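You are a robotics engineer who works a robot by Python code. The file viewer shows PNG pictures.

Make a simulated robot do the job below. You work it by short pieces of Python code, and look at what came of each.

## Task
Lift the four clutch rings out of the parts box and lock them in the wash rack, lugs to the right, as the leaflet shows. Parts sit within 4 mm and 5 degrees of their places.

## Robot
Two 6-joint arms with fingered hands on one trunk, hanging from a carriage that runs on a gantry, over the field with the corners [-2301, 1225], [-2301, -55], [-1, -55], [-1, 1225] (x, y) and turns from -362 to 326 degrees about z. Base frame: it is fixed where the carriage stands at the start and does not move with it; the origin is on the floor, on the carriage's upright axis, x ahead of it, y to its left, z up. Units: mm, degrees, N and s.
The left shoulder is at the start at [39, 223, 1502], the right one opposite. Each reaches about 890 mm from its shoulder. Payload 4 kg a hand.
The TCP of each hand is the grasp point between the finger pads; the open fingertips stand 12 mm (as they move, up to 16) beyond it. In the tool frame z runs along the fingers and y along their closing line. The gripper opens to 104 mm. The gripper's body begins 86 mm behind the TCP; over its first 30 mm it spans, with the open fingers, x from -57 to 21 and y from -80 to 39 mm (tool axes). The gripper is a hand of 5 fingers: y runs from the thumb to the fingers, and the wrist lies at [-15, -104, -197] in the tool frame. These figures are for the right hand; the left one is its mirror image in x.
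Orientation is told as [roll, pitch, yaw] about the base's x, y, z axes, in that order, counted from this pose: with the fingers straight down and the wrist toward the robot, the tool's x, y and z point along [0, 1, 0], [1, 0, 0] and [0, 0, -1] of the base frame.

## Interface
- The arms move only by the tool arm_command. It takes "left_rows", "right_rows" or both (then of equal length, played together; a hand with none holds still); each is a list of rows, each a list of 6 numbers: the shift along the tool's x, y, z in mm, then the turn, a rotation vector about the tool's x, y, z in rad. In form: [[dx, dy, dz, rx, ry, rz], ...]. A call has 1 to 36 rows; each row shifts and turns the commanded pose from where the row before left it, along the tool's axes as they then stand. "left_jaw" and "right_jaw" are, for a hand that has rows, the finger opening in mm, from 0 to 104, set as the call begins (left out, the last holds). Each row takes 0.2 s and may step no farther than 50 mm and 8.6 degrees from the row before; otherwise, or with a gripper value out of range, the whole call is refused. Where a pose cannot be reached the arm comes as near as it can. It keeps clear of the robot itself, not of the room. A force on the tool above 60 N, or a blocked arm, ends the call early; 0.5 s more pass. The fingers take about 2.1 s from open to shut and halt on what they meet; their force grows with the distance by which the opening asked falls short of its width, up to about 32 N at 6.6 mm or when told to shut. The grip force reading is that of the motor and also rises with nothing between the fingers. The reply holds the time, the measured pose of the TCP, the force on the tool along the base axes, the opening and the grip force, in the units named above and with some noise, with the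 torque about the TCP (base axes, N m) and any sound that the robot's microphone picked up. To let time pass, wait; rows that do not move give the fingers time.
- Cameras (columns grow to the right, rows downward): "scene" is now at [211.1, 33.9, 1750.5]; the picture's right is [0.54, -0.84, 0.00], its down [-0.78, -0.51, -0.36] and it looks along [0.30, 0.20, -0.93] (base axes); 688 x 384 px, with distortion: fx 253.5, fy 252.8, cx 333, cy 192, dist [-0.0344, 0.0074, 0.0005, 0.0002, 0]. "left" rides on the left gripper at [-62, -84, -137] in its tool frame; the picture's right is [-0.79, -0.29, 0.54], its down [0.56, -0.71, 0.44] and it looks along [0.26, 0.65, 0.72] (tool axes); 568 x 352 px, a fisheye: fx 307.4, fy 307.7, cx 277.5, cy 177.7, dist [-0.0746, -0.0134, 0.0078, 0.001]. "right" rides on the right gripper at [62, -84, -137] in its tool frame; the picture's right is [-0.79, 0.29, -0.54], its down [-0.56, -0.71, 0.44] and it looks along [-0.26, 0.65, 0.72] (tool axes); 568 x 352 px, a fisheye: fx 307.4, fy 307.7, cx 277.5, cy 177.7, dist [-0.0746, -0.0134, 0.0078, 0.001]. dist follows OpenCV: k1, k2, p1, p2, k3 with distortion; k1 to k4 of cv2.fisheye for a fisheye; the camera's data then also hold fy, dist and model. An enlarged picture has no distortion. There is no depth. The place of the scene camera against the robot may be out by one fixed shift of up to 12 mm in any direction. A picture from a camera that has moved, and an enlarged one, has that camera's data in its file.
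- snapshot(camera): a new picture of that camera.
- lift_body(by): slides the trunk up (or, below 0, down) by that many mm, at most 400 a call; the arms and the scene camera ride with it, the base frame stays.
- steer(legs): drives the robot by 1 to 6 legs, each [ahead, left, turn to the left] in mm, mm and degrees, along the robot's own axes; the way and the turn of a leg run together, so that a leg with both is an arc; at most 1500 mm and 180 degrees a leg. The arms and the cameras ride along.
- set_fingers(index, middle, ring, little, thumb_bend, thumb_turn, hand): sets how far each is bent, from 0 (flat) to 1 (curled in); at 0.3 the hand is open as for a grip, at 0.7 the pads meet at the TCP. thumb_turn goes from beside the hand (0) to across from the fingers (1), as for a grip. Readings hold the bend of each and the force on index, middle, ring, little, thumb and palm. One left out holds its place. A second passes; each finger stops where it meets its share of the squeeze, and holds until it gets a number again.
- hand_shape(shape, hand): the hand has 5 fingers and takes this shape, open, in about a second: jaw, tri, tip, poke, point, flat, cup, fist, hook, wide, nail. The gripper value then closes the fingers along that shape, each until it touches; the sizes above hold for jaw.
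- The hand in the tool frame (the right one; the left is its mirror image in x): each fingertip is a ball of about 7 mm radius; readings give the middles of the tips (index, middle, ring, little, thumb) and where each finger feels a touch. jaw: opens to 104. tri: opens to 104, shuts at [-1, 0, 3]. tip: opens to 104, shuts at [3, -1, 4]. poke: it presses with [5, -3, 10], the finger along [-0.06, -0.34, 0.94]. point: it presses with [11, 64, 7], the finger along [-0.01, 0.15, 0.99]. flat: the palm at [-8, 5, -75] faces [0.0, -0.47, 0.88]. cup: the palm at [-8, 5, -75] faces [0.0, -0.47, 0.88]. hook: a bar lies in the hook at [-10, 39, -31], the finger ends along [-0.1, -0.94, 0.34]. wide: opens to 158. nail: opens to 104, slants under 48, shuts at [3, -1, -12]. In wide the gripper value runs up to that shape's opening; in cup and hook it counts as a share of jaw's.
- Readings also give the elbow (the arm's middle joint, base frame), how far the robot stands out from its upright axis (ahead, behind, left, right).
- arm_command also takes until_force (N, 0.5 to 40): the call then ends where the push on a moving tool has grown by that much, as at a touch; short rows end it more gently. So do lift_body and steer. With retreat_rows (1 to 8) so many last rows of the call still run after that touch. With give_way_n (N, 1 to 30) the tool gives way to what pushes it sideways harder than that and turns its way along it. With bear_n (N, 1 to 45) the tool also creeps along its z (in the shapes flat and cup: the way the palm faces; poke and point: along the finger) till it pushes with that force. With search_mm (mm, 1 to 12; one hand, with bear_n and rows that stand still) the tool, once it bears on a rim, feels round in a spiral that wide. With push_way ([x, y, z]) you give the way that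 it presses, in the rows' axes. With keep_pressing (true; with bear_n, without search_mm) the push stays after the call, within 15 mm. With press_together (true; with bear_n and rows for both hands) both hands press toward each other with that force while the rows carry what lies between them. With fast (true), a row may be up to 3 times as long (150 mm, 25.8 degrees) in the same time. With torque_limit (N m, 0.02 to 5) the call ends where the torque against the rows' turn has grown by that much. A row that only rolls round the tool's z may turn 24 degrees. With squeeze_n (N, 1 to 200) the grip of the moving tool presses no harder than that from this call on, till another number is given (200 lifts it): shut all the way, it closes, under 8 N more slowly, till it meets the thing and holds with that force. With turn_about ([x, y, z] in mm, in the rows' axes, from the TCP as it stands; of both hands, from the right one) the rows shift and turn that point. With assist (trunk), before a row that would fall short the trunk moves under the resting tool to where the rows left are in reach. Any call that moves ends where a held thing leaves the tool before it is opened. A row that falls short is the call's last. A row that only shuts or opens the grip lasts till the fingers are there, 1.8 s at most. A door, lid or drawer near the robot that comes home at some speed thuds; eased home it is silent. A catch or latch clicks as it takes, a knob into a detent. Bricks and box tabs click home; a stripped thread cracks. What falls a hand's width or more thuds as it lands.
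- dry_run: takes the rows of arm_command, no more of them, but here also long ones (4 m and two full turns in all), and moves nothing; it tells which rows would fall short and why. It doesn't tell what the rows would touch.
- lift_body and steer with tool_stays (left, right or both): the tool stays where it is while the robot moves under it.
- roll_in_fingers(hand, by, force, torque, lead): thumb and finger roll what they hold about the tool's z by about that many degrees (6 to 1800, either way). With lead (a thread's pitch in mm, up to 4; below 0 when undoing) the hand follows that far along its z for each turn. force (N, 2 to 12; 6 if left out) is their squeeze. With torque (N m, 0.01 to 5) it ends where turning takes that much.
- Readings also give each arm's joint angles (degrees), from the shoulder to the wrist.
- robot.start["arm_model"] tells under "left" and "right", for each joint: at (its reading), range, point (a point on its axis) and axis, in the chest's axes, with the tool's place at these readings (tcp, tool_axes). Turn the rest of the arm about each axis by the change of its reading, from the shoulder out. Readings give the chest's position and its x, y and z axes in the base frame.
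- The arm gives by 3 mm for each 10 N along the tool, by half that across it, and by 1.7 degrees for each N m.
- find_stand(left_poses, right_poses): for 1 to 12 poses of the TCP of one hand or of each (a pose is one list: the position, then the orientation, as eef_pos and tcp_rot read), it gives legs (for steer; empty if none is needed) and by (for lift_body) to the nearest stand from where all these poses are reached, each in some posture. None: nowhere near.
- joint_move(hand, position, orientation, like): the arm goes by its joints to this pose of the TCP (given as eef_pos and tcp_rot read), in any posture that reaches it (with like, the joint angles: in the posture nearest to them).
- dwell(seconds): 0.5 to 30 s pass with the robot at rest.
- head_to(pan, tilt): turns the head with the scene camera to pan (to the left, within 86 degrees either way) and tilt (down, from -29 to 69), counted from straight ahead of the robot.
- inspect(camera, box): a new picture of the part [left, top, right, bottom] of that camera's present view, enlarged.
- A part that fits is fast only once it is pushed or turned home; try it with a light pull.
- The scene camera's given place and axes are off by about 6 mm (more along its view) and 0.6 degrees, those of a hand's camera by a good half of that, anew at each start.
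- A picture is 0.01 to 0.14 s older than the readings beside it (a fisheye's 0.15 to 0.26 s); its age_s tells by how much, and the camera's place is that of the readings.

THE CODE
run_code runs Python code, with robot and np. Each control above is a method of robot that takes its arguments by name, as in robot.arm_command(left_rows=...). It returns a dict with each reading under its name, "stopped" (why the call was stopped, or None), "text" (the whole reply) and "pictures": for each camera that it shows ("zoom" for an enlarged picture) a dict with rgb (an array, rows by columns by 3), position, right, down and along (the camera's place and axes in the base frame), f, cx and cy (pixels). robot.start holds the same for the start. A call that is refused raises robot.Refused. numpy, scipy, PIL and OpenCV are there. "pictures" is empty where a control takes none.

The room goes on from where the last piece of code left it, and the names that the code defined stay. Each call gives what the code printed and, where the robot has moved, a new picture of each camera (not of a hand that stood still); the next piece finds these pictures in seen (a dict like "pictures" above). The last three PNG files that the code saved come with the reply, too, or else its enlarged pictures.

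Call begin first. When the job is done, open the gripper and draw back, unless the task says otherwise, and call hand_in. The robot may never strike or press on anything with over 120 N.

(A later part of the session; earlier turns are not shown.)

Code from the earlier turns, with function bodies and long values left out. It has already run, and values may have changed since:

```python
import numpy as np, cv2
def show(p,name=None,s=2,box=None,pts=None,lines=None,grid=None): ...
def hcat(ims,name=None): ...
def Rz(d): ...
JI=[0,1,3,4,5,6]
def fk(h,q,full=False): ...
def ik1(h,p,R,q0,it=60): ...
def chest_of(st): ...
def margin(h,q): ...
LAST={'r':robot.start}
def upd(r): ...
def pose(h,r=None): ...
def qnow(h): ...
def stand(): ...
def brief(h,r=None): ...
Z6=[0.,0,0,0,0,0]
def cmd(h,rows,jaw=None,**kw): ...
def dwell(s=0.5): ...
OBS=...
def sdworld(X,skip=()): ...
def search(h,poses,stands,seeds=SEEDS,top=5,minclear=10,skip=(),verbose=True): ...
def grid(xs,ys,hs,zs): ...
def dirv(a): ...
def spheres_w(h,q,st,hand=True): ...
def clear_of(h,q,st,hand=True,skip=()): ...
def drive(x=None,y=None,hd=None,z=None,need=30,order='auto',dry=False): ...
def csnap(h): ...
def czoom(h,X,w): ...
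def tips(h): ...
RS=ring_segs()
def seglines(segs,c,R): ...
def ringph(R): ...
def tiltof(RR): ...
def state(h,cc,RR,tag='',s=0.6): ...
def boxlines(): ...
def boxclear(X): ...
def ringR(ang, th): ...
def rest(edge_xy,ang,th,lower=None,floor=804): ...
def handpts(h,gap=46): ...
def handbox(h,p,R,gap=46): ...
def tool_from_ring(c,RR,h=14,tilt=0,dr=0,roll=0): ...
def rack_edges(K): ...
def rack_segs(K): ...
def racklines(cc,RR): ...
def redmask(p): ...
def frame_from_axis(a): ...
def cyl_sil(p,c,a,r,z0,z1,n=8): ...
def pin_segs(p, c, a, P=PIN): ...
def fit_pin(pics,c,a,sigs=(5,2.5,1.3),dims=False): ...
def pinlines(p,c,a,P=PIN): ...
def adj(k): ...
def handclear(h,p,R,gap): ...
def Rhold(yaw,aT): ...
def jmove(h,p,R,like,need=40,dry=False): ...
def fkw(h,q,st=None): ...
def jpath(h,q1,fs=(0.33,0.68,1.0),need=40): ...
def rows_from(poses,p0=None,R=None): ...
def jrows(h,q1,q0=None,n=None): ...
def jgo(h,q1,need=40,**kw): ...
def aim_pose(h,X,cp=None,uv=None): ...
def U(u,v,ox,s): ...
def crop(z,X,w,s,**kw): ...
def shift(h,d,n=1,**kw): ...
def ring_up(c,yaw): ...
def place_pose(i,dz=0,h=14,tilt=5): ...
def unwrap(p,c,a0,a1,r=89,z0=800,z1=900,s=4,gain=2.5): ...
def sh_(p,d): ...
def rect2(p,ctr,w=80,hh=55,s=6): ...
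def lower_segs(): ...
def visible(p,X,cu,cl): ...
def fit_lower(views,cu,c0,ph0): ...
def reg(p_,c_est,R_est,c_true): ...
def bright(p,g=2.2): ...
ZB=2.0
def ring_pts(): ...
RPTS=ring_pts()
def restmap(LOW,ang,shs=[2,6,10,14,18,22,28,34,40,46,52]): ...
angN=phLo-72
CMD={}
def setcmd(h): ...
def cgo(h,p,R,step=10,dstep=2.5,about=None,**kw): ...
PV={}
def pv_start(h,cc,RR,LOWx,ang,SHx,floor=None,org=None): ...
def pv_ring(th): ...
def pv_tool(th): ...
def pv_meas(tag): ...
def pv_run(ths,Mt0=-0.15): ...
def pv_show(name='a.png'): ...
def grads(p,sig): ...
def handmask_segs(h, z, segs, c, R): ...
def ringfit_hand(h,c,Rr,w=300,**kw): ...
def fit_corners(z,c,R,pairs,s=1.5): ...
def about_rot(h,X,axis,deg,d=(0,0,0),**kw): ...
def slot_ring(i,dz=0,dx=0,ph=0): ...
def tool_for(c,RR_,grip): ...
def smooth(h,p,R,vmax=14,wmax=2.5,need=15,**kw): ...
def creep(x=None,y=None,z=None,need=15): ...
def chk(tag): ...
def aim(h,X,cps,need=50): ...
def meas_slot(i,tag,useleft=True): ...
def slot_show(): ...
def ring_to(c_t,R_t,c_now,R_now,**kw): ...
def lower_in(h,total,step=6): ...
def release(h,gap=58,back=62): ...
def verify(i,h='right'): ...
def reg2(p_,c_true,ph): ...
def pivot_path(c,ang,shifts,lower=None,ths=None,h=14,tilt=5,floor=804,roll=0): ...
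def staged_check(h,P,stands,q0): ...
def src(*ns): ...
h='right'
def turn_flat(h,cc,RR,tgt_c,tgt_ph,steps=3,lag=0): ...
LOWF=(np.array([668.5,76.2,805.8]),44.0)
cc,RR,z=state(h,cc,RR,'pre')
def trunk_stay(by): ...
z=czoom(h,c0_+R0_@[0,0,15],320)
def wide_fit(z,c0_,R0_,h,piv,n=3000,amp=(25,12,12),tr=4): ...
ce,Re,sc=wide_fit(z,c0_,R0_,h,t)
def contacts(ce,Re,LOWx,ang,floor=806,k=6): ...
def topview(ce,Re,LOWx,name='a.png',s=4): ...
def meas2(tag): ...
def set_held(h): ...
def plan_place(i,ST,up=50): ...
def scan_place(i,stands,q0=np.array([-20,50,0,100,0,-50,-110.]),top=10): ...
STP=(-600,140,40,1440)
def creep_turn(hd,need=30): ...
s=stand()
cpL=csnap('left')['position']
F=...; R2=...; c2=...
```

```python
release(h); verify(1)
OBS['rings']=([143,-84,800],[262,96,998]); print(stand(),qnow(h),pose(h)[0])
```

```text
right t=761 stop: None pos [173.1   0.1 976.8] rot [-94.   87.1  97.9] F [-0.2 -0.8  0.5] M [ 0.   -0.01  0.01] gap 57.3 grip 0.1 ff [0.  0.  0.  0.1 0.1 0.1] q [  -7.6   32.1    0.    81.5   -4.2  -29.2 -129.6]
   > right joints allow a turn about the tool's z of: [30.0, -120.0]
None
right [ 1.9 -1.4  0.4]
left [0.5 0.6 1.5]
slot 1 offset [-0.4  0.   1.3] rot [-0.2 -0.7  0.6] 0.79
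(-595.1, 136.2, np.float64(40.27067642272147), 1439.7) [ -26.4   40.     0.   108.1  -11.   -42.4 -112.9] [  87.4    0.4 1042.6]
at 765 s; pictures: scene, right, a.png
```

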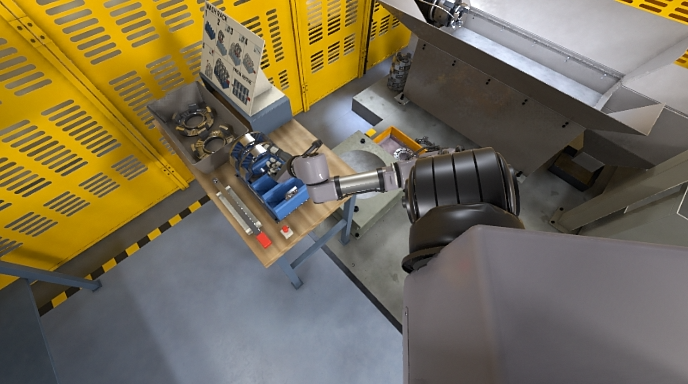

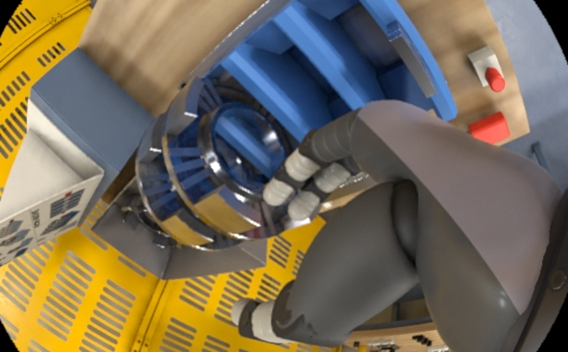

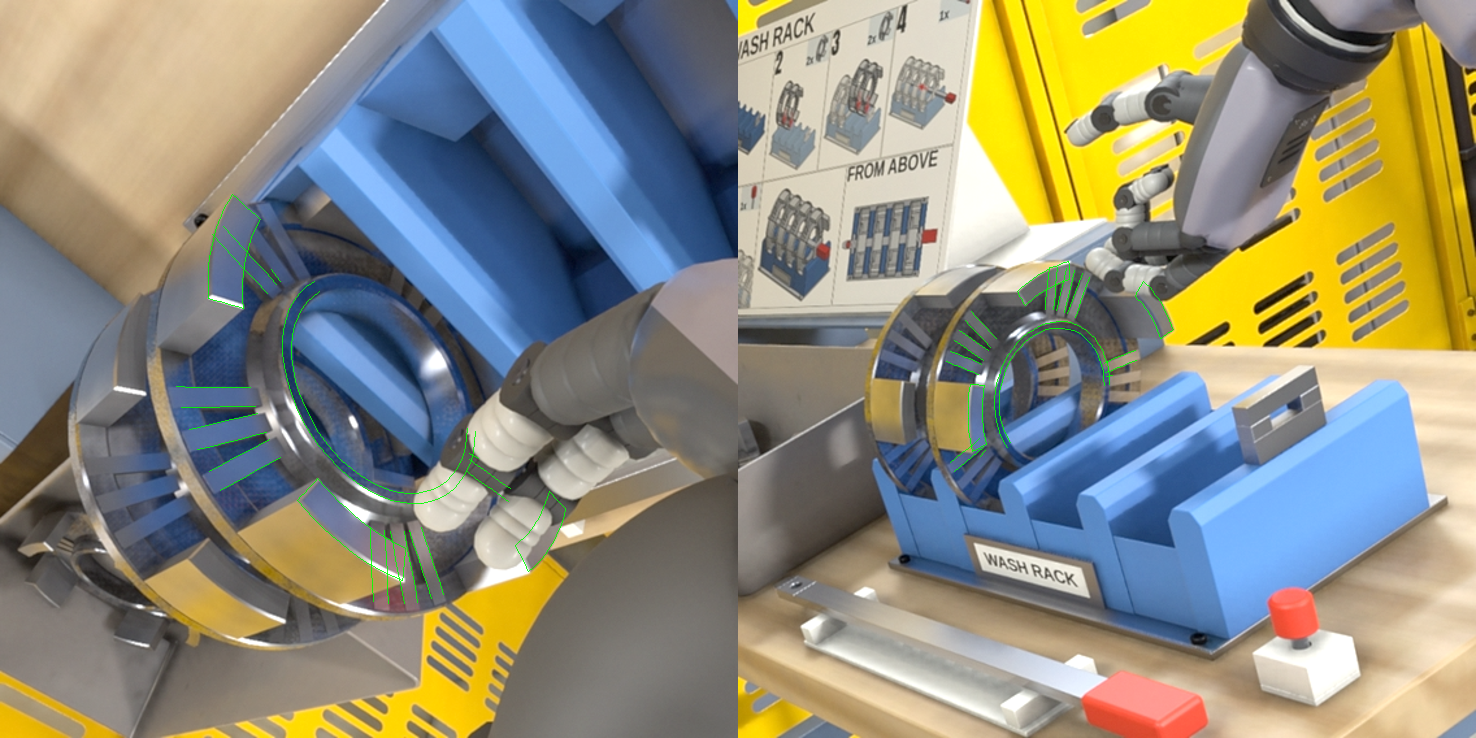

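```python
print(angN, ZB)
cNB=np.array([472.5,79.0,805.5]); FLO=cNB[2]+ZB
def farclear(X,LOWx=LOWF):
    d=np.hypot(*(X[:,:2]-LOWx[0][:2]).T)-89; up=X[:,2]-(LOWx[0][2]+44.5)
    return np.where(up>0,np.hypot(np.maximum(d,0),up),d).min()
def evalpath(c,ang,SHx,ths=[0,8,15,25,35,45,55,65,72,80,88],tilt=5,hh=15.5,far=LOWF,gap0=54):
    u=dirv(ang)[:2]; o=[]; P=[]
    for th in ths:
        sh=np.interp(th,*SHx); cc_,RR_,ct,bc=rest(np.array(c[:2])-u*(89-sh),ang,max(th,0.01),None,FLO)
        p,R=tool_from_ring(cc_,RR_,hh,tilt); P.append((p,R)); S,rr=handpts('right',38)
        fc=min(farclear(RPTS@RR_.T+cc_,far),farclear(S[:4]@R.T+p,far)-10) if far else 99
        o.append('%d:%.0f/%.0f/%.0f'%(th,bc,handbox('right',p,R,gap0 if th==0 else 38),fc))
    print('ang',ang,'c',c[:2],' '.join(o)); return P
SH4=([0,8,15,25,35,45,55,65,72,80,88],[0,1,3,10,20,32,42,50,56,72,92])
for c,ang in [(cNB,4.2),(cNB,-67.8),(cNB,-45),(cNB,-30),(cNB+[10,5,0],-45),(cNB+[10,5,0],-30),(cNB+[10,8,0],-60)]:
    evalpath(c,ang,SH4)
```

```text
-67.55934070057074 2.0
ang 4.2 c [472.5  79. ] 0:14/54/-7 8:15/58/7 15:16/61/17 25:16/65/41 35:18/67/66 45:23/70/86 55:26/66/103 65:27/50/117 72:28/37/123 80:28/29/117 88:28/15/104
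ang -67.8 c [472.5  79. ] 0:14/0/18 8:15/15/18 15:13/25/19 25:12/38/20 35:14/49/28 45:18/65/34 55:21/62/39 65:22/48/44 72:21/37/47 80:21/28/43 88:23/20/36
ang -45 c [472.5  79. ] 0:14/24/18 8:15/36/19 15:15/45/20 25:14/55/29 35:15/64/44 45:17/68/55 55:17/60/64 65:16/48/73 72:16/39/76 80:22/30/71 88:29/23/60
ang -30 c [472.5  79. ] 0:14/28/18 8:15/57/19 15:14/64/21 25:13/72/35 35:15/71/54 45:18/68/70 55:20/63/83 65:19/53/93 72:18/42/98 80:21/34/92 88:23/31/80
ang -45 c [482.5  84. ] 0:9/28/8 8:10/41/9 15:10/50/10 25:9/60/23 35:10/69/38 45:12/64/49 55:12/56/59 65:11/45/67 72:11/36/70 80:17/27/65 88:24/19/53
ang -30 c [482.5  84. ] 0:9/28/6 8:10/60/9 15:11/69/11 25:13/69/29 35:13/67/49 45:15/64/65 55:15/59/78 65:14/50/88 72:13/42/92 80:16/35/86 88:18/28/74
ang -60 c [482.5  87. ] 0:6/15/8 8:7/29/9 15:6/38/10 25:5/50/16 35:6/61/27 45:10/65/36 55:11/55/42 65:11/42/48 72:11/33/51 80:19/24/46 88:31/14/37
at 765 s; pictures: none, as the robot has not moved
```

```python
print(np.array(LAST['r']['right_fingertips']))
for tl in [5,7,9]:
    p,R=tool_from_ring(cNB,ringR(-67.8,0),h=16.5+(tl-5)*0.5,tilt=tl,dr=-0.5)
    for gp in [52,38]:
        S,rr=handpts('right',gp); X=S@R.T+p; d=boxclear(X)-rr; print(tl,gp,d[:8].round(1))
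P=evalpath(cNB,-67.8,SH4,tilt=7,hh=17.5,gap0=52)
import time; t0=time.time()
G=grid([-3,-60,-120,-180],[150,225,300,375],[20,30,40,50,60],[1380,1430,1480,1530])
res=search('right',[(P[0][0]+[0,0,30],P[0][1])]+P+[(P[-1][0]+[0,0,40],P[-1][1])],G,seeds=np.array([[-26,70,0,77,110,-71,-117.],[0,60,0,60,90,-70,-120]]),top=10)
print(time.time()-t0)
```

```text
[[  9.1  36.3   3.9]
 [ -9.7  35.5   4.5]
 [-25.9  -7.  -56.4]
 [-42.   -9.6 -62.4]
 [  0.5 -36.4   2.6]]
5 52 [ 6.5  1.4  3.8  5.3  8.7  7.9 11.4  7.7]
5 38 [12.9  5.2  6.4  7.2  8.7  7.9 11.4  7.7]
7 52 [ 6.9  2.5  5.5  7.6 11.6 11.3 15.4 12.2]
7 38 [13.2  6.3  8.   9.4 11.6 11.3 15.4 12.2]
9 52 [ 7.3  3.7  7.3  9.9 14.6 14.8 19.4 16.7]
9 38 [13.5  7.4  9.7 11.7 14.6 14.8 19.4 16.7]
ang -67.8 c [472.5  79. ] 0:14/2/18 8:15/16/18 15:13/27/19 25:12/39/20 35:14/51/28 45:18/67/34 55:21/60/39 65:22/45/44 72:21/34/47 80:21/25/43 88:23/17/36
  none
0.3537459373474121
at 765 s; pictures: none, as the robot has not moved
```

```python
def svof(h,q):
    pp,RR_,pts,axs=fk(h,q,True); J=np.c_[np.cross(axs[JI],pp-pts[JI]),200*axs[JI]]; return np.linalg.svd(J,compute_uv=False)[-1]
def track(h,P,ST,q0,hand=False):
    c,C=chest_of(ST); q=np.array(q0,float); out=[]
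    for k,(p,R) in enumerate(P):
        qn,e=ik1(h,C.T@(p-c),C.T@R,q,60 if k==0 else 25)
        if e>1 or (k>0 and np.abs(qn-q).max()>45): return out
        q=qn; out.append((q.copy(),margin(h,q),svof(h,q),clear_of(h,q,ST,hand=hand)))
    return out
def scan(h,P,stands,seeds,top=10):
    res=[]
    for ST in stands:
        for sd in seeds:
            o=track(h,P,ST,sd)
            if len(o)==len(P):
                mm,sv,cl=[min(a[k] for a in o) for k in (1,2,3)]; res.append((min(mm*2,sv*1.3,cl),ST,round(mm),round(sv),round(cl),o[0][0].round(0),o[-1][0].round(0)))
    res.sort(key=lambda a:-a[0]); 
    for a in res[:top]: print(a[1:])
    if not res: print('none')
    return res
t0=time.time()
SD1=[np.array([-26,70,0,77,110,-71,-117.])]
GG=[(x,y,hd,z) for x in [-3,-60,-120] for y in [150,225,300,375] for hd in [20,30,40,50,60] for z in [1380,1430,1480,1530]]
res=scan('right',P,GG,SD1); print(time.time()-t0)
P45=evalpath(cNB+[0,5,0],-43,SH4,tilt=5,hh=16.5)
res=scan('right',P45,GG,SD1); print(time.time()-t0)
```

```text
((-3, 150, 20, 1530), 2, 19, 1, array([  27.,    9.,    0.,   33.,   41.,  -70., -115.]), array([ 27., -20.,   0.,  12., -76., -84., -39.]))
((-3, 225, 60, 1480), 7, 36, 1, array([ -44.,   53.,    0.,   76.,  116.,  -39., -110.]), array([ -18.,    8.,    0.,   87.,  -36., -107.,  -51.]))
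((-3, 225, 30, 1430), 10, 82, 1, array([ -5.,  35.,   0.,  83.,  66., -79., -92.]), array([  1., -13.,   0.,  76., -70., -92., -73.]))
((-60, 225, 30, 1480), 15, 44, 1, array([  16.,   28.,    0.,   48.,   59.,  -78., -111.]), array([ 12.,  -8.,   0.,  55., -64., -88., -64.]))
((-120, 150, 30, 1380), 10, 63, 1, array([ 23.,  26.,   0.,  61.,  54., -89., -95.]), array([ 26., -11.,   0.,  53., -66., -96., -73.]))
((-60, 150, 20, 1480), 3, 13, 1, array([  36.,   11.,    0.,   26.,   40.,  -73., -115.]), array([ 30., -19.,   0.,  20., -74., -86., -49.]))
((-3, 375, 20, 1480), 20, 17, 1, array([  23.,   31.,    0.,   32.,   58.,  -80., -130.]), array([ -3.,  -3.,   0.,  72., -64., -78., -73.]))
((-120, 225, 20, 1380), 9, 32, 1, array([  38.,   20.,    0.,   39.,   45.,  -90., -111.]), array([ 24., -14.,   0.,  54., -70., -89., -77.]))
((-3, 300, 30, 1480), 18, 60, 1, array([  -1.,   36.,    0.,   62.,   71.,  -75., -110.]), array([ -4.,  -5.,   0.,  74., -62., -87., -68.]))
((-3, 150, 60, 1530), 14, 50, 1, array([ -28.,   41.,    0.,   69.,   93.,  -45., -100.]), array([  -5.,    2.,    0.,   66.,  -41., -101.,  -46.]))
17.983556270599365
ang -43 c [472.5  84. ] 0:9/29/18 8:10/44/19 15:10/53/20 25:10/63/31 35:10/69/46 45:12/64/58 55:12/57/69 65:11/46/77 72:11/37/81 80:17/28/76 88:23/20/65
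((-60, 225, 40, 1480), 18, 0, -1, array([  28.,   32.,    0.,   20.,   57.,  -81., -141.]), array([-11.,  -2.,   0.,  81., -61., -74., -77.]))
((-3, 225, 20, 1480), 3, 0, -1, array([  39.,   13.,    0.,   17.,   36.,  -81., -141.]), array([ -9., -19.,   0.,  75., -83., -60., -81.]))
((-3, 225, 40, 1530), 17, 17, -1, array([  16.,   29.,    0.,   31.,   60.,  -77., -138.]), array([-15.,  -6.,   0.,  74., -69., -70., -66.]))
((-60, 150, 40, 1480), 14, 23, -1, array([  25.,   26.,    0.,   34.,   54.,  -83., -129.]), array([ -3.,  -9.,   0.,  73., -68., -76., -76.]))
((-3, 225, 50, 1430), 21, 41, -1, array([ -25.,   53.,    0.,   81.,   92.,  -67., -112.]), array([-26.,  -2.,   0., 102., -58., -85., -78.]))
((-3, 150, 60, 1530), 21, 50, -1, array([ -14.,   39.,    0.,   56.,   85.,  -65., -122.]), array([-18.,  -2.,   0.,  78., -57., -84., -58.]))
((-3, 150, 40, 1530), 11, 30, -1, array([  17.,   23.,    0.,   38.,   55.,  -77., -129.]), array([ -7., -12.,   0.,  66., -74., -73., -65.]))
((-60, 150, 30, 1430), 5, 39, -1, array([  30.,   19.,    0.,   44.,   44.,  -93., -124.]), array([  1., -18.,   0.,  76., -76., -72., -86.]))
((-3, 375, 20, 1430), 18, 25, -1, array([  28.,   29.,    0.,   36.,   46.,  -96., -144.]), array([-19.,  -3.,   0.,  98., -60., -61., -96.]))
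((-3, 150, 50, 1480), 14, 69, -1, array([  -9.,   38.,    0.,   71.,   74.,  -75., -111.]), array([-15.,  -9.,   0.,  84., -65., -82., -71.]))
33.85555601119995
at 765 s; pictures: none, as the robot has not moved
```

```python
def armbox(h,q,ST):
    X,rr=spheres_w(h,q,ST,False); return (boxclear(X)-rr).min() if True else 0
def track(h,P,ST,q0,hand=False,skip=('box',)):
    c,C=chest_of(ST); q=np.array(q0,float); out=[]
    for k,(p,R) in enumerate(P):
        qn,e=ik1(h,C.T@(p-c),C.T@R,q,60 if k==0 else 25)
        if e>1 or (k>0 and np.abs(qn-q).max()>45): return out
        q=qn; out.append((q.copy(),margin(h,q),svof(h,q),clear_of(h,q,ST,hand=hand,skip=skip)))
    return out
ST=(-3,300,30,1480); o=track('right',P,ST,SD1[0])
for a in o:
    X,rr=spheres_w('right',a[0],ST,False); d=sdworld(X)-rr; j=np.argmin(d); print(a[0].round(0),round(a[1]),round(a[2]),round(a[3]),'solid',round(d[j]),j,X[j].round(0),rr[j],'walls',round((boxclear(X[j:j+1])-rr[j])[0]))
GG=[(x,y,hd,z) for x in [-3,-60] for y in [225,300,375] for hd in [25,32,40,50] for z in [1400,1440,1480,1520]]
res=scan('right',P,GG,SD1)
res=scan('right',P45,GG,SD1)
```

```text
[  -1.   36.    0.   62.   71.  -75. -110.] 40 60 29 solid 1 11 [528. -17. 959.] 42 walls 10
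[ -7.  37.   0.  77.  61. -74. -97.] 41 79 62 solid 28 11 [520.   3. 986.] 42 walls 43
[-11.  35.   0.  86.  51. -75. -89.] 40 89 92 solid 48 11 [ 512.   23. 1006.] 42 walls 71
[-12.  32.   0.  94.  36. -81. -81.] 34 88 100 solid 71 11 [ 500.   51. 1029.] 42 walls 107
[-12.  25.   0.  99.  20. -87. -78.] 28 87 86 solid 86 3 [ 275.   26. 1135.] 52 walls 179
[-10.  18.   0.  99.   3. -92. -79.] 23 91 71 solid 71 3 [ 258.   68. 1121.] 52 walls 172
[ -9.   9.   0.  97. -15. -93. -81.] 22 99 59 solid 59 3 [ 240.  114. 1108.] 52 walls 167
[ -7.   2.   0.  92. -32. -91. -81.] 24 106 64 solid 64 3 [ 222.  156. 1097.] 52 walls 167
[ -6.  -2.   0.  88. -43. -89. -78.] 21 107 72 solid 72 2 [ 131.  133. 1135.] 70 walls 237
[ -5.  -4.   0.  81. -53. -87. -74.] 19 103 77 solid 72 11 [ 436.  209. 1030.] 42 walls 73
[ -4.  -5.   0.  74. -62. -87. -68.] 18 98 77 solid 55 11 [ 432.  218. 1012.] 42 walls 56
((-3, 375, 25, 1440), 19, 54, 29, array([   3.,   41.,    0.,   60.,   73.,  -82., -115.]), array([ -8.,  -0.,   0.,  85., -58., -86., -78.]))
((-3, 300, 32, 1480), 20, 60, 29, array([  -4.,   38.,    0.,   63.,   74.,  -73., -109.]), array([ -5.,  -3.,   0.,  75., -60., -88., -68.]))
((-3, 375, 32, 1440), 18, 54, 29, array([ -11.,   49.,    0.,   64.,   87.,  -73., -113.]), array([-13.,   6.,   0.,  90., -51., -91., -74.]))
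((-3, 300, 25, 1520), 16, 23, 29, array([  18.,   27.,    0.,   34.,   59.,  -74., -125.]), array([  2.,  -7.,   0.,  59., -67., -80., -62.]))
((-3, 375, 25, 1480), 23, 31, 29, array([  12.,   36.,    0.,   42.,   67.,  -79., -125.]), array([ -6.,   0.,   0.,  76., -59., -82., -71.]))
((-60, 300, 25, 1440), 18, 44, 29, array([  18.,   32.,    0.,   49.,   60.,  -85., -114.]), array([  6.,  -5.,   0.,  69., -63., -87., -76.]))
((-60, 225, 32, 1480), 17, 47, 29, array([  13.,   30.,    0.,   50.,   62.,  -77., -109.]), array([ 10.,  -6.,   0.,  57., -62., -89., -64.]))
((-60, 375, 40, 1440), 17, 31, 29, array([  -5.,   51.,    0.,   45.,   93.,  -74., -124.]), array([-13.,  16.,   0.,  88., -38., -96., -68.]))
((-3, 300, 32, 1520), 20, 38, 29, array([   6.,   34.,    0.,   45.,   70.,  -71., -120.]), array([ -3.,  -3.,   0.,  65., -60., -84., -61.]))
((-60, 375, 32, 1440), 19, 24, 29, array([  12.,   44.,    0.,   39.,   75.,  -81., -125.]), array([ -5.,   9.,   0.,  82., -48., -90., -74.]))
((-3, 300, 32, 1480), 19, 37, 32, array([  13.,   32.,    0.,   45.,   59.,  -87., -135.]), array([-20.,  -4.,   0.,  89., -65., -66., -79.]))
((-3, 225, 40, 1520), 17, 33, 32, array([  11.,   30.,    0.,   41.,   62.,  -79., -133.]), array([-15.,  -6.,   0.,  77., -68., -71., -68.]))
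((-3, 375, 25, 1440), 21, 30, 32, array([  21.,   33.,    0.,   41.,   54.,  -94., -142.]), array([-22.,   1.,   0.,  98., -57., -64., -90.]))
((-3, 225, 50, 1520), 22, 43, 32, array([  -5.,   38.,    0.,   50.,   78.,  -73., -129.]), array([-21.,  -1.,   0.,  82., -60., -77., -64.]))
((-3, 375, 32, 1440), 25, 40, 32, array([   7.,   42.,    0.,   51.,   69.,  -90., -137.]), array([-28.,   7.,   0., 101., -53., -70., -83.]))
((-3, 300, 40, 1480), 24, 46, 32, array([  -1.,   40.,    0.,   53.,   73.,  -82., -131.]), array([-25.,   1.,   0.,  92., -59., -72., -74.]))
((-3, 300, 50, 1480), 16, 47, 32, array([ -18.,   48.,    0.,   57.,   92.,  -71., -131.]), array([-33.,   6.,   0.,  96., -52., -78., -65.]))
((-3, 300, 32, 1440), 18, 58, 32, array([   5.,   36.,    0.,   62.,   65.,  -91., -125.]), array([-21.,  -5.,   0.,  97., -63., -69., -87.]))
((-3, 225, 40, 1480), 15, 59, 32, array([   1.,   34.,    0.,   61.,   67.,  -83., -122.]), array([-18.,  -8.,   0.,  87., -67., -73., -76.]))
((-3, 225, 50, 1480), 21, 60, 27, array([ -15.,   44.,    0.,   67.,   84.,  -72., -120.]), array([-24.,  -2.,   0.,  92., -59., -80., -70.]))
at 765 s; pictures: none, as the robot has not moved
```

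```python
STN=(-3,300,32,1480)
gN=P[0]
c,C=chest_of(STN[:3]+(1600,)); 
for up in [180,200,230]:
    qH,e=ik1(h,C.T@(gN[0]+[0,0,up]-c),C.T@gN[1],np.array([-4,38,0,63,74,-73,-109.]),80); print(up,qH.round(0),e,round(svof(h,qH)),round(margin(h,qH)))
qH,e=ik1(h,C.T@(gN[0]+[0,0,200]-c),C.T@gN[1],np.array([-4,38,0,63,74,-73,-109.]),80)
s0=np.array(stand()); s0[3]=1600; s1=np.r_[STN[:2],s0[2:]]; s2=np.r_[STN[:3],1600]; q0=qnow(h)
for hh,qq in [('right',q0),('left',qnow('left'))]:
    print(hh,[round(clear_of(hh,qq,s0+(s1-s0)*f)) for f in np.linspace(0,1,9)],[round(clear_of(hh,qq,s1+(s2-s1)*f)) for f in np.linspace(0,1,4)])
print('jgo',[round(clear_of(h,q0+(qH-q0)*f,s2)) for f in np.linspace(0,1,13)],[round(svof(h,q0+(qH-q0)*f)) for f in np.linspace(0,1,13)])
```

```text
180 [-13.  47.   0.  81.  81. -72. -98.] 0.005014955167172025 69 43
200 [-16.  51.   0.  85.  84. -70. -95.] 0.011613573051888301 68 45
230 [-21.  57.   0.  91.  89. -67. -91.] 0.0011417883519116497 61 45
right [143, 122, 122, 123, 145, 180, 204, 192, 159] [159, 156, 170, 172]
left [520, 504, 489, 474, 459, 445, 431, 418, 405] [405, 406, 409, 412]
jgo [172, 170, 157, 136, 117, 101, 89, 79, 73, 70, 71, 76, 85] [68, 76, 82, 82, 82, 81, 80, 79, 78, 77, 75, 71, 68]
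at 765 s; pictures: none, as the robot has not moved
```

```python
s=stand(); drive(s[0],s[1],s[2],1600)
drive(STN[0],STN[1],s[2],1600); drive(*STN[:3],1600)
cmd(h,[Z6]*2,jaw=52)
jgo(h,qH)
drive(*STN[:3],1540); dwell(0.6); print(pose(h)[0],gN[0])
cc,RR,sc,z=ringfit_hand(h,cNB,Rz(-67.8),w=260,sigs=(5,2.5,1.2),coarse=4); print(cc,ringph(RR),tiltof(RR),sc)
zw=czoom(h,cc+[0,-30,40],420)
hcat([show(bright(z,1.3),s=1.3,lines=seglines(RS,cc,RR)),show(bright(zw,1.3),s=1.5,lines=list(boxlines()))],'a.png')
```

```text
drive clearance 44
stand [-594.6   137.4    40.27 1600.7 ]
drive clearance 122
stand [  -4.2   297.7    40.45 1601.  ]
drive clearance 153
stand [  -2.2   299.8    31.81 1600.9 ]
jgo clear 71
right t=780 stop: None pos [ 496.1   15.  1023.1] rot [  0.1   6.8 112.1] F [0.6 0.3 0.1] M [-0.01  0.01 -0.02] gap 51.7 grip 0.0 ff [0.  0.  0.  0.1 0.1 0.1] q [-16.2  50.8   0.   84.9  84.2 -70.7 -95.5]
   > right joints allow a turn about the tool's z of: [250.0, -70.0]
drive clearance 25
Traceback (most recent call last):
  File "code132", line 5, in <module>
    drive(*STN[:3],1540); dwell(0.6); print(pose(h)[0],gN[0])
    ~~~~~^^^^^^^^^^^^^^^
RuntimeError: drive not clear
at 781 s; pictures: scene, right, left
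```

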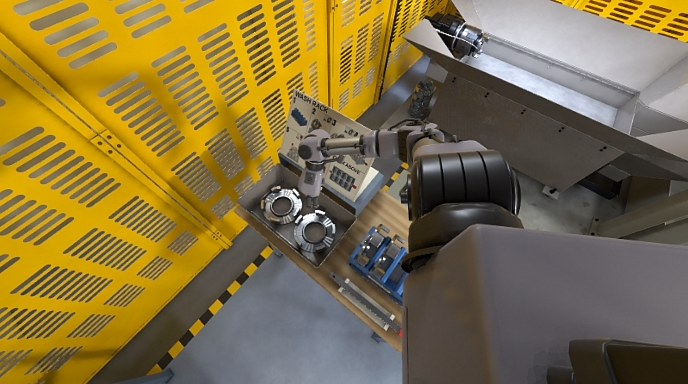

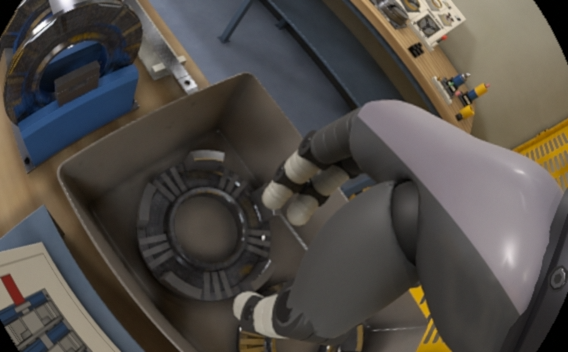

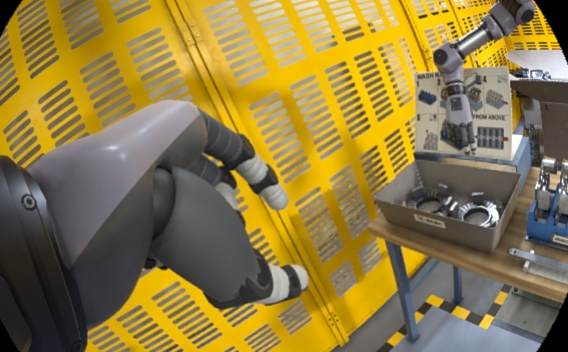

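```python
dwell(0.6)
cc,RR,sc,z=ringfit_hand(h,cNB,Rz(-67.8),w=220,sigs=(5,2.5,1.2),coarse=4); print(cc,ringph(RR),tiltof(RR),sc)
zw1=czoom(h,cc+[0,-10,40],400); c_w1=cc.copy()
creep(z=1540,need=10); dwell(0.6)
cc,RR,sc,z=ringfit_hand(h,cc,RR,w=260,sigs=(4,2.5,1.2)); print(cc,ringph(RR),tiltof(RR),sc,pose(h)[0])
zw2=czoom(h,cc+[0,-30,40],420); c_w2=cc.copy()
hcat([show(bright(zw1,1.3),s=1.6,lines=list(boxlines())),show(bright(zw2,1.3),s=1.6,lines=list(boxlines())+seglines(RS,cc,RR))],'a.png')
```

```text
[472.82  77.65 803.26] -67.76236211416317 0.17044392699587627 1.0461362025637613
drive clearance 25
creep None [  -3.9   299.8    31.83 1542.  ] 785.4
[473.07  77.42 805.12] -67.95488226343014 0.27184676301988475 1.0382886825781747 [496.3  14.9 963.9]
at 786 s; pictures: scene, right, left, a.png
```

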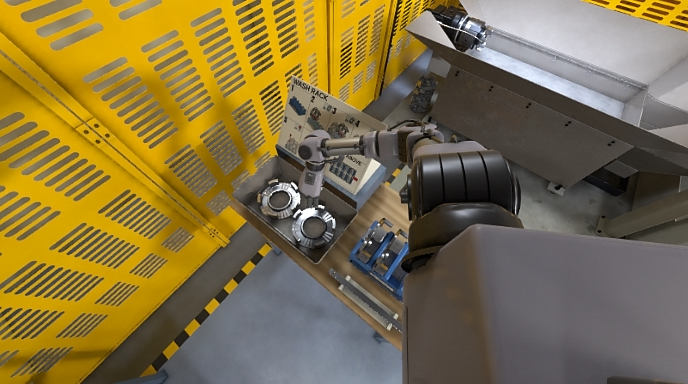

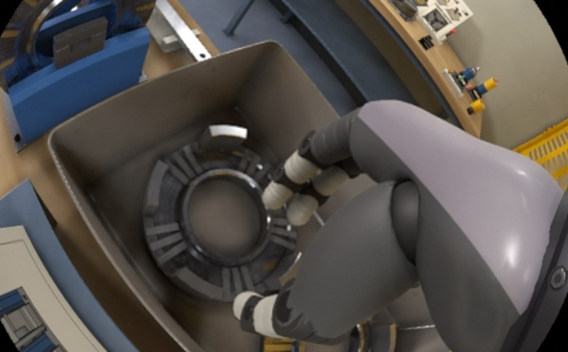

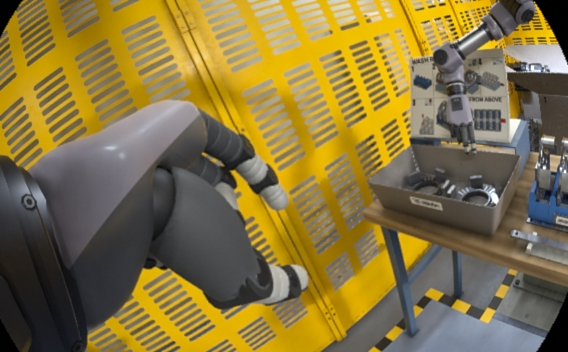

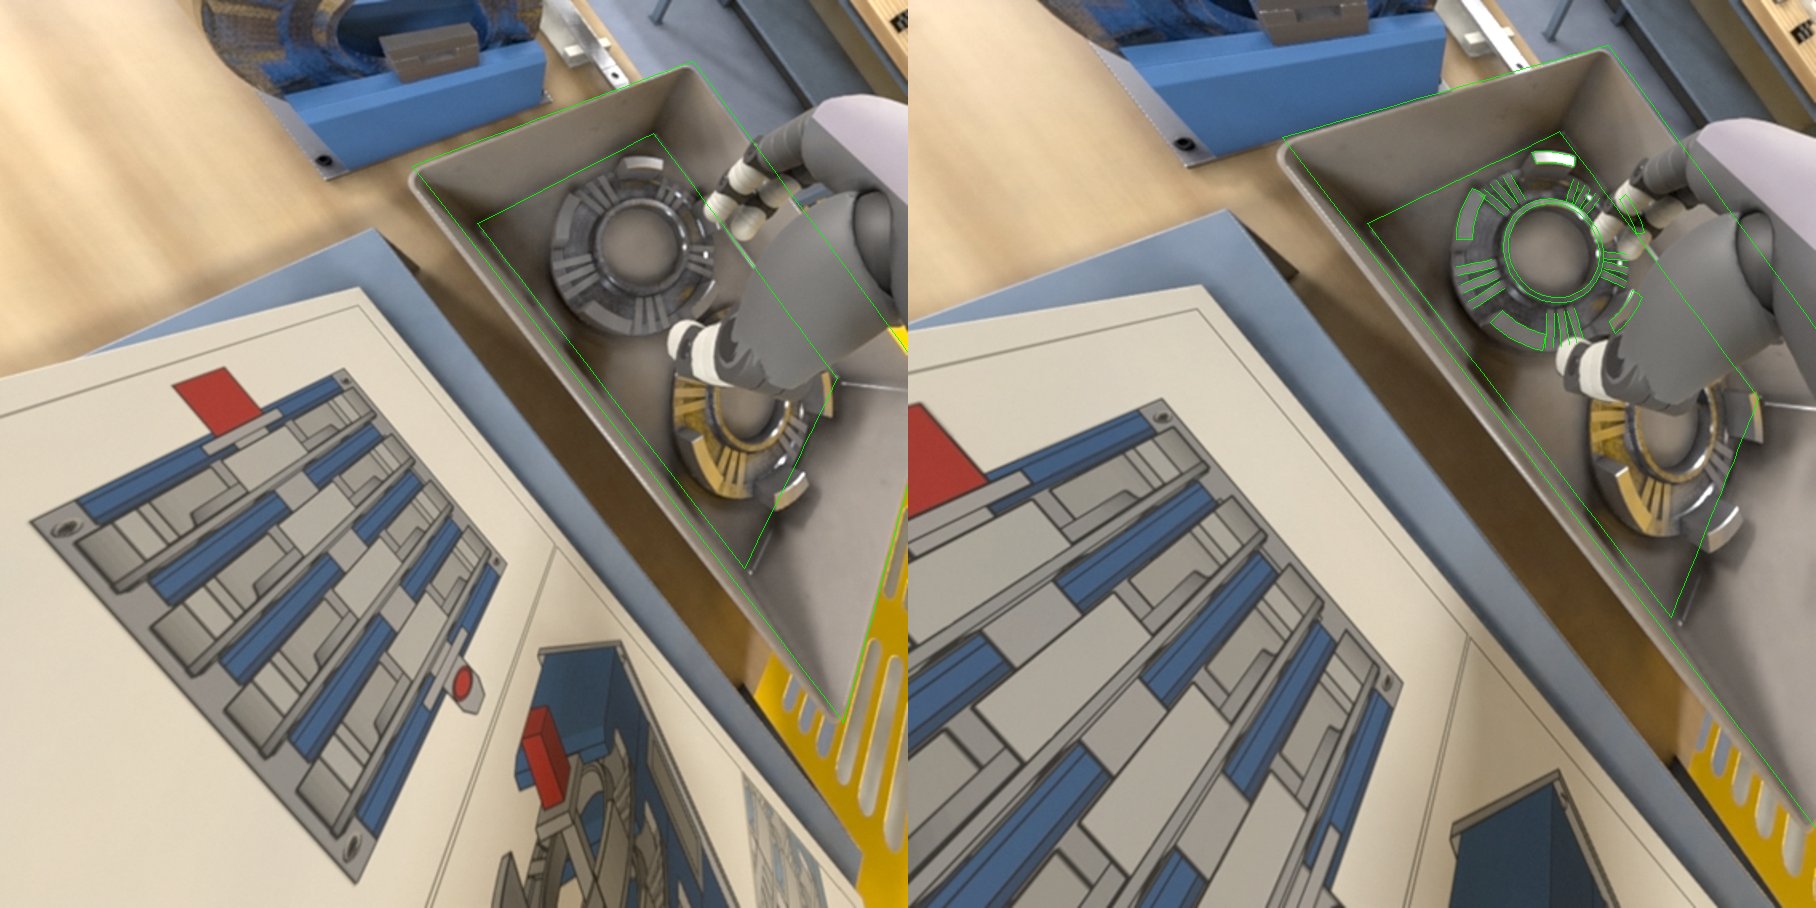

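```python
setcmd(h)
g=tool_from_ring(cc,ringR(ringph(RR),0),h=18,tilt=7,dr=-0.5)
cgo(h,np.r_[g[0][:2],CMD[h][0][2]],g[1])
r=upd(robot.lift_body(by=float(1480-stand()[3]),until_force=4)); print(r['stopped'],stand()); setcmd(h)
r=cgo(h,np.r_[g[0][:2],g[0][2]+58],g[1],step=5,until_force=4); print(r['stopped']); dwell(0.6)
cc,RR,sc,z=ringfit_hand(h,cc,RR,w=330,sigs=(4,2,1.2)); print(cc,ringph(RR),tiltof(RR),sc,pose(h)[0],qnow(h))
zl=czoom('left',cc+[0,-30,80],90)
hcat([show(bright(z,1.3),s=1.3,lines=seglines(RS,cc,RR)+list(boxlines())),show(bright(zl,1.2),s=1.3)],'a.png')
```

```text
None (-3.0, 299.4, np.float64(31.830468187234228), 1480.4)
None
[471.81  77.5  805.19] -67.98325132891556 0.2527885954571961 1.0373088436975202 [495.8  16.6 881.2] [-12.6  46.5   0.   79.5  80.7 -72.3 -98.9]
at 793 s; pictures: scene, right, left, a.png
```

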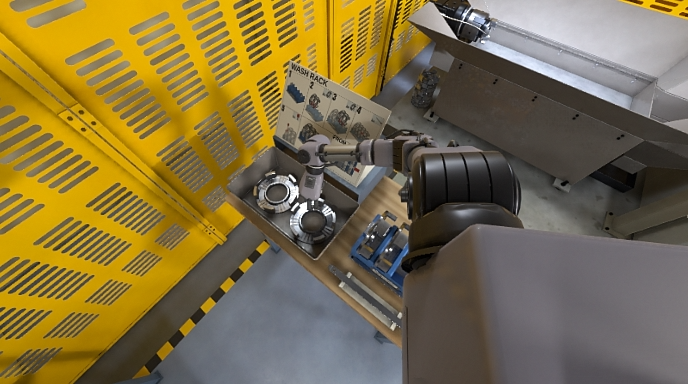

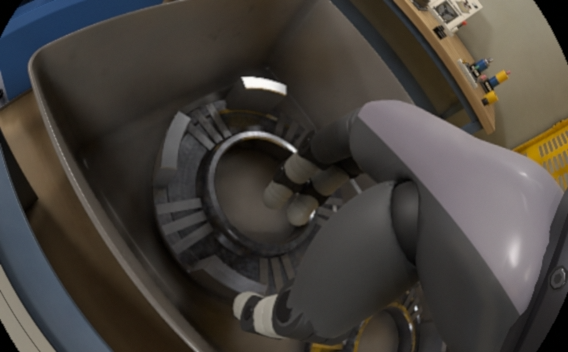

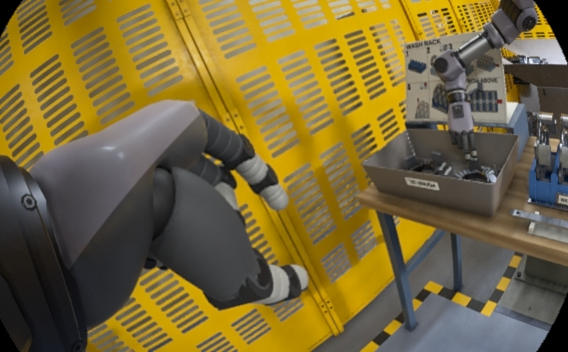

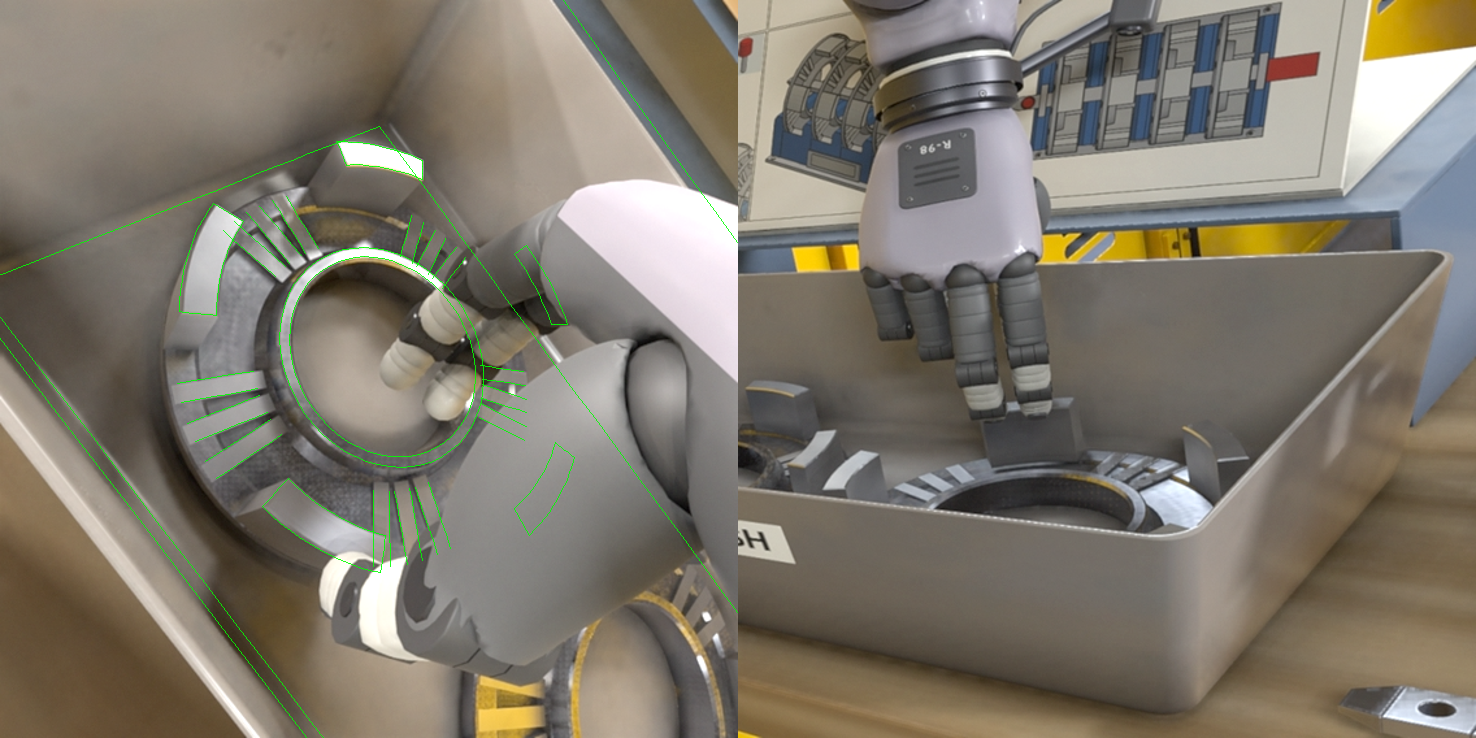

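```python
cB=np.r_[(cc[:2]*2+c_w2[:2])/3,805.2]; RB=Rz(ringph(RR))
g=tool_from_ring(cB,ringR(ringph(RB),0),h=18.3,tilt=7,dr=0)
setcmd(h); cgo(h,np.r_[g[0][:2],CMD[h][0][2]],g[1])
r=cgo(h,g[0],g[1],step=4,until_force=3); print(r['stopped']); brief(h); print(g[0])
if not r['stopped']:
    cmd(h,[Z6]*6,jaw=0); brief(h)
    cc,RR,z=state(h,cB,RB,'grip')
    show(bright(z,1.3),s=1.3,lines=seglines(RS,cc,RR),pts=tips(h)).save('a.png')
```

```text
None
right t=797 stop: None pos [497.1  15.5 822.4] rot [  0.1   7.  111.9] F [ 0.6 -0.4  0.7] M [ 0.02 -0.01  0.04] gap 51.6 grip 0.1 ff [0.  0.1 0.1 0.1 0.1 0. ] q [  -3.2   38.1    0.    62.5   73.7  -73.  -109.5]
   > right joints allow a turn about the tool's z of: [80.0, -70.0]
[497.16  15.82 823.5 ]
right t=800 stop: None pos [497.7  16.5 822.3] rot [  0.1   6.8 111.9] F [-0.4  1.8 -0.4] M [ 0.07  0.07 -0.01] gap 35.6 grip 31.9 ff [16.7 15.5  0.   0.  30.5  0. ] q [  -3.2   38.1    0.    62.5   73.9  -73.  -109.6]
   > right joints allow a turn about the tool's z of: [80.0, -70.0]
grip F [-0.84  1.46  0.03] Mt [-0.12  0.01  0.04] tcp [497.7  16.4 822.3] rel -6.7 ring [472.38  76.91 803.29] tilt 1.1 s 1.03 tip heights [10.5 11.  19.1] [16.9 15.7 30.3] 35.6
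at 800 s; pictures: scene, right, a.png
```

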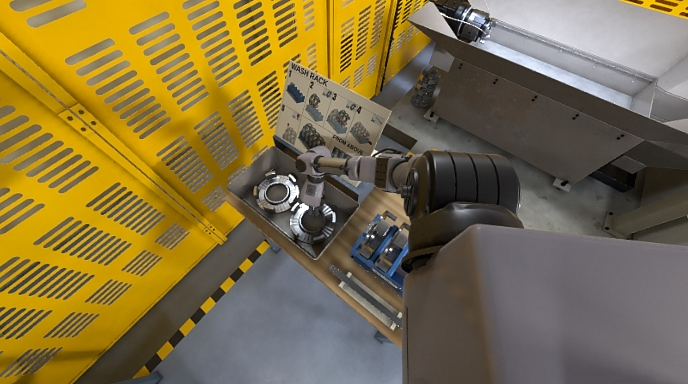

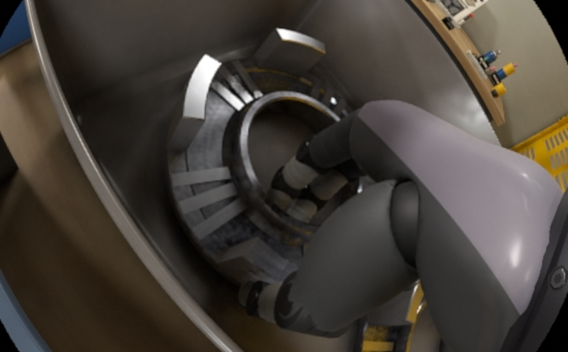

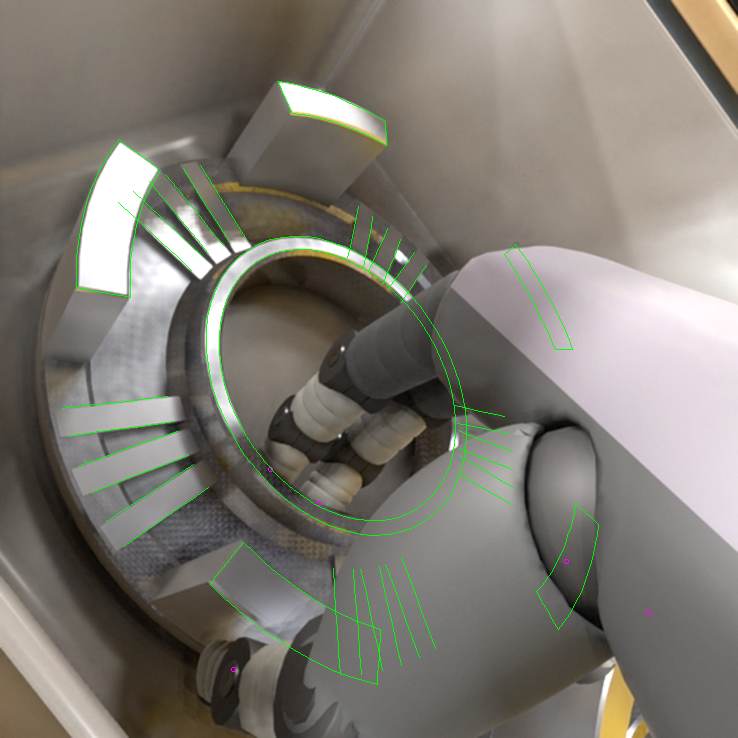

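```python
def pv_run(ths,Mt0=-0.15,lim=16.5):
    h=PV['h']; PV['moved']=False
    for th in ths:
        for rep in range(3):
            r=cgo(h,*pv_tool(th),step=4,dstep=1.2); PV['th']=th
            if r['stopped']: return False
            F,Mt,hts=meas2('th %.0f'%th)
            tgt=Mt0*max(np.cos(np.radians(th)),0.5); e=Mt[0]-tgt; k=0.045/max(np.cos(np.radians(th)),0.2)
            PV['dz']-=float(np.clip(0.6*e/k,-3,3))
            if PV['moved'] or hts[:2].mean()>lim or hts[:2].mean()<4 or hts[2]<8 or np.hypot(F[0],F[1])>10: print('abort'); return False
            if abs(e)<0.25: break
    return True
cc_=np.r_[cc[:2],804.3]
pv_start(h,cc_,Rz(ringph(RR)),None,-68.0,SH4,floor=cc_[2]+2,org=cc_[:2]); PV['ce']=(pose(h)[1].T@(cc-pose(h)[0]),pose(h)[1].T@RR)
PV['dz']=3
ok=pv_run([1,3,6,9,12,15,18,21,24],Mt0=-0.22); print(ok,qnow(h)); pv_show()
```

```text
z0 -0.015533460725578152 dph 0.3990524099963011
th 1 dz 3.0 F(u,t,z) [  0.2   0.  -10.9] Mt [-0.1   0.03  0.01] tilt 1.3 rel -6.7 roll -1.2 tips [11.8 11.5 19.6] ff [15.9 14.7 30.2] gap 34.7 s 1.02
th 3 dz 1.4 F(u,t,z) [-0.6  0.  -9.9] Mt [-0.24  0.01 -0.04] tilt 2.7 rel -7.2 roll -0.8 tips [11.2 10.8 19.1] ff [16.7 15.3 29.8] gap 34.8 s 1.01
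th 6 dz 1.6 F(u,t,z) [ -2.6  -0.4 -10.5] Mt [-0.22  0.01  0.02] tilt 5.8 rel -7.0 roll -1.0 tips [11.  10.7 18.4] ff [16.9 15.9 28.8] gap 35.1 s 1.00
th 9 dz 1.6 F(u,t,z) [ -1.2   0.4 -11.3] Mt [-0.05  0.05  0.03] tilt 9.5 rel -6.2 roll -0.9 tips [12.2 11.7 18.6] ff [17.3 15.6 28.5] gap 35.1 s 0.98
th 12 dz -0.6 F(u,t,z) [ -3.1  -0.  -11.5] Mt [-0.17  0.   -0.01] tilt 11.8 rel -6.6 roll -1.1 tips [11.9 11.5 18.7] ff [17.8 16.5 28.1] gap 35.1 s 0.97
th 15 dz -1.1 F(u,t,z) [ -1.8   0.5 -10.1] Mt [-0.27  0.03  0.07] tilt 14.6 rel -7.1 roll -1.0 tips [11.6 11.1 18.8] ff [18.3 15.6 28.5] gap 34.9 s 0.98
th 18 dz -0.4 F(u,t,z) [ -2.9   0.2 -11. ] Mt [-0.21 -0.   -0.01] tilt 17.4 rel -7.0 roll -0.9 tips [11.9 11.4 19. ] ff [18.  17.  27.9] gap 34.9 s 0.97
th 21 dz -0.5 F(u,t,z) [ -2.6   0.2 -11.2] Mt [-0.26  0.01  0.03] tilt 20.4 rel -7.0 roll -1.3 tips [12.4 12.  19.6] ff [18.4 17.1 27.7] gap 34.9 s 0.98
th 24 dz 0.2 F(u,t,z) [ -3.1   0.3 -11. ] Mt [-0.22 -0.01 -0.01] tilt 23.5 rel -6.9 roll -1.5 tips [12.5 12.2 19.7] ff [18.3 18.  28.2] gap 35.4 s 0.98
True [-15.1  35.    0.   94.5  40.9 -77.2 -78.6]
at 813 s; pictures: scene, right, a.png
```

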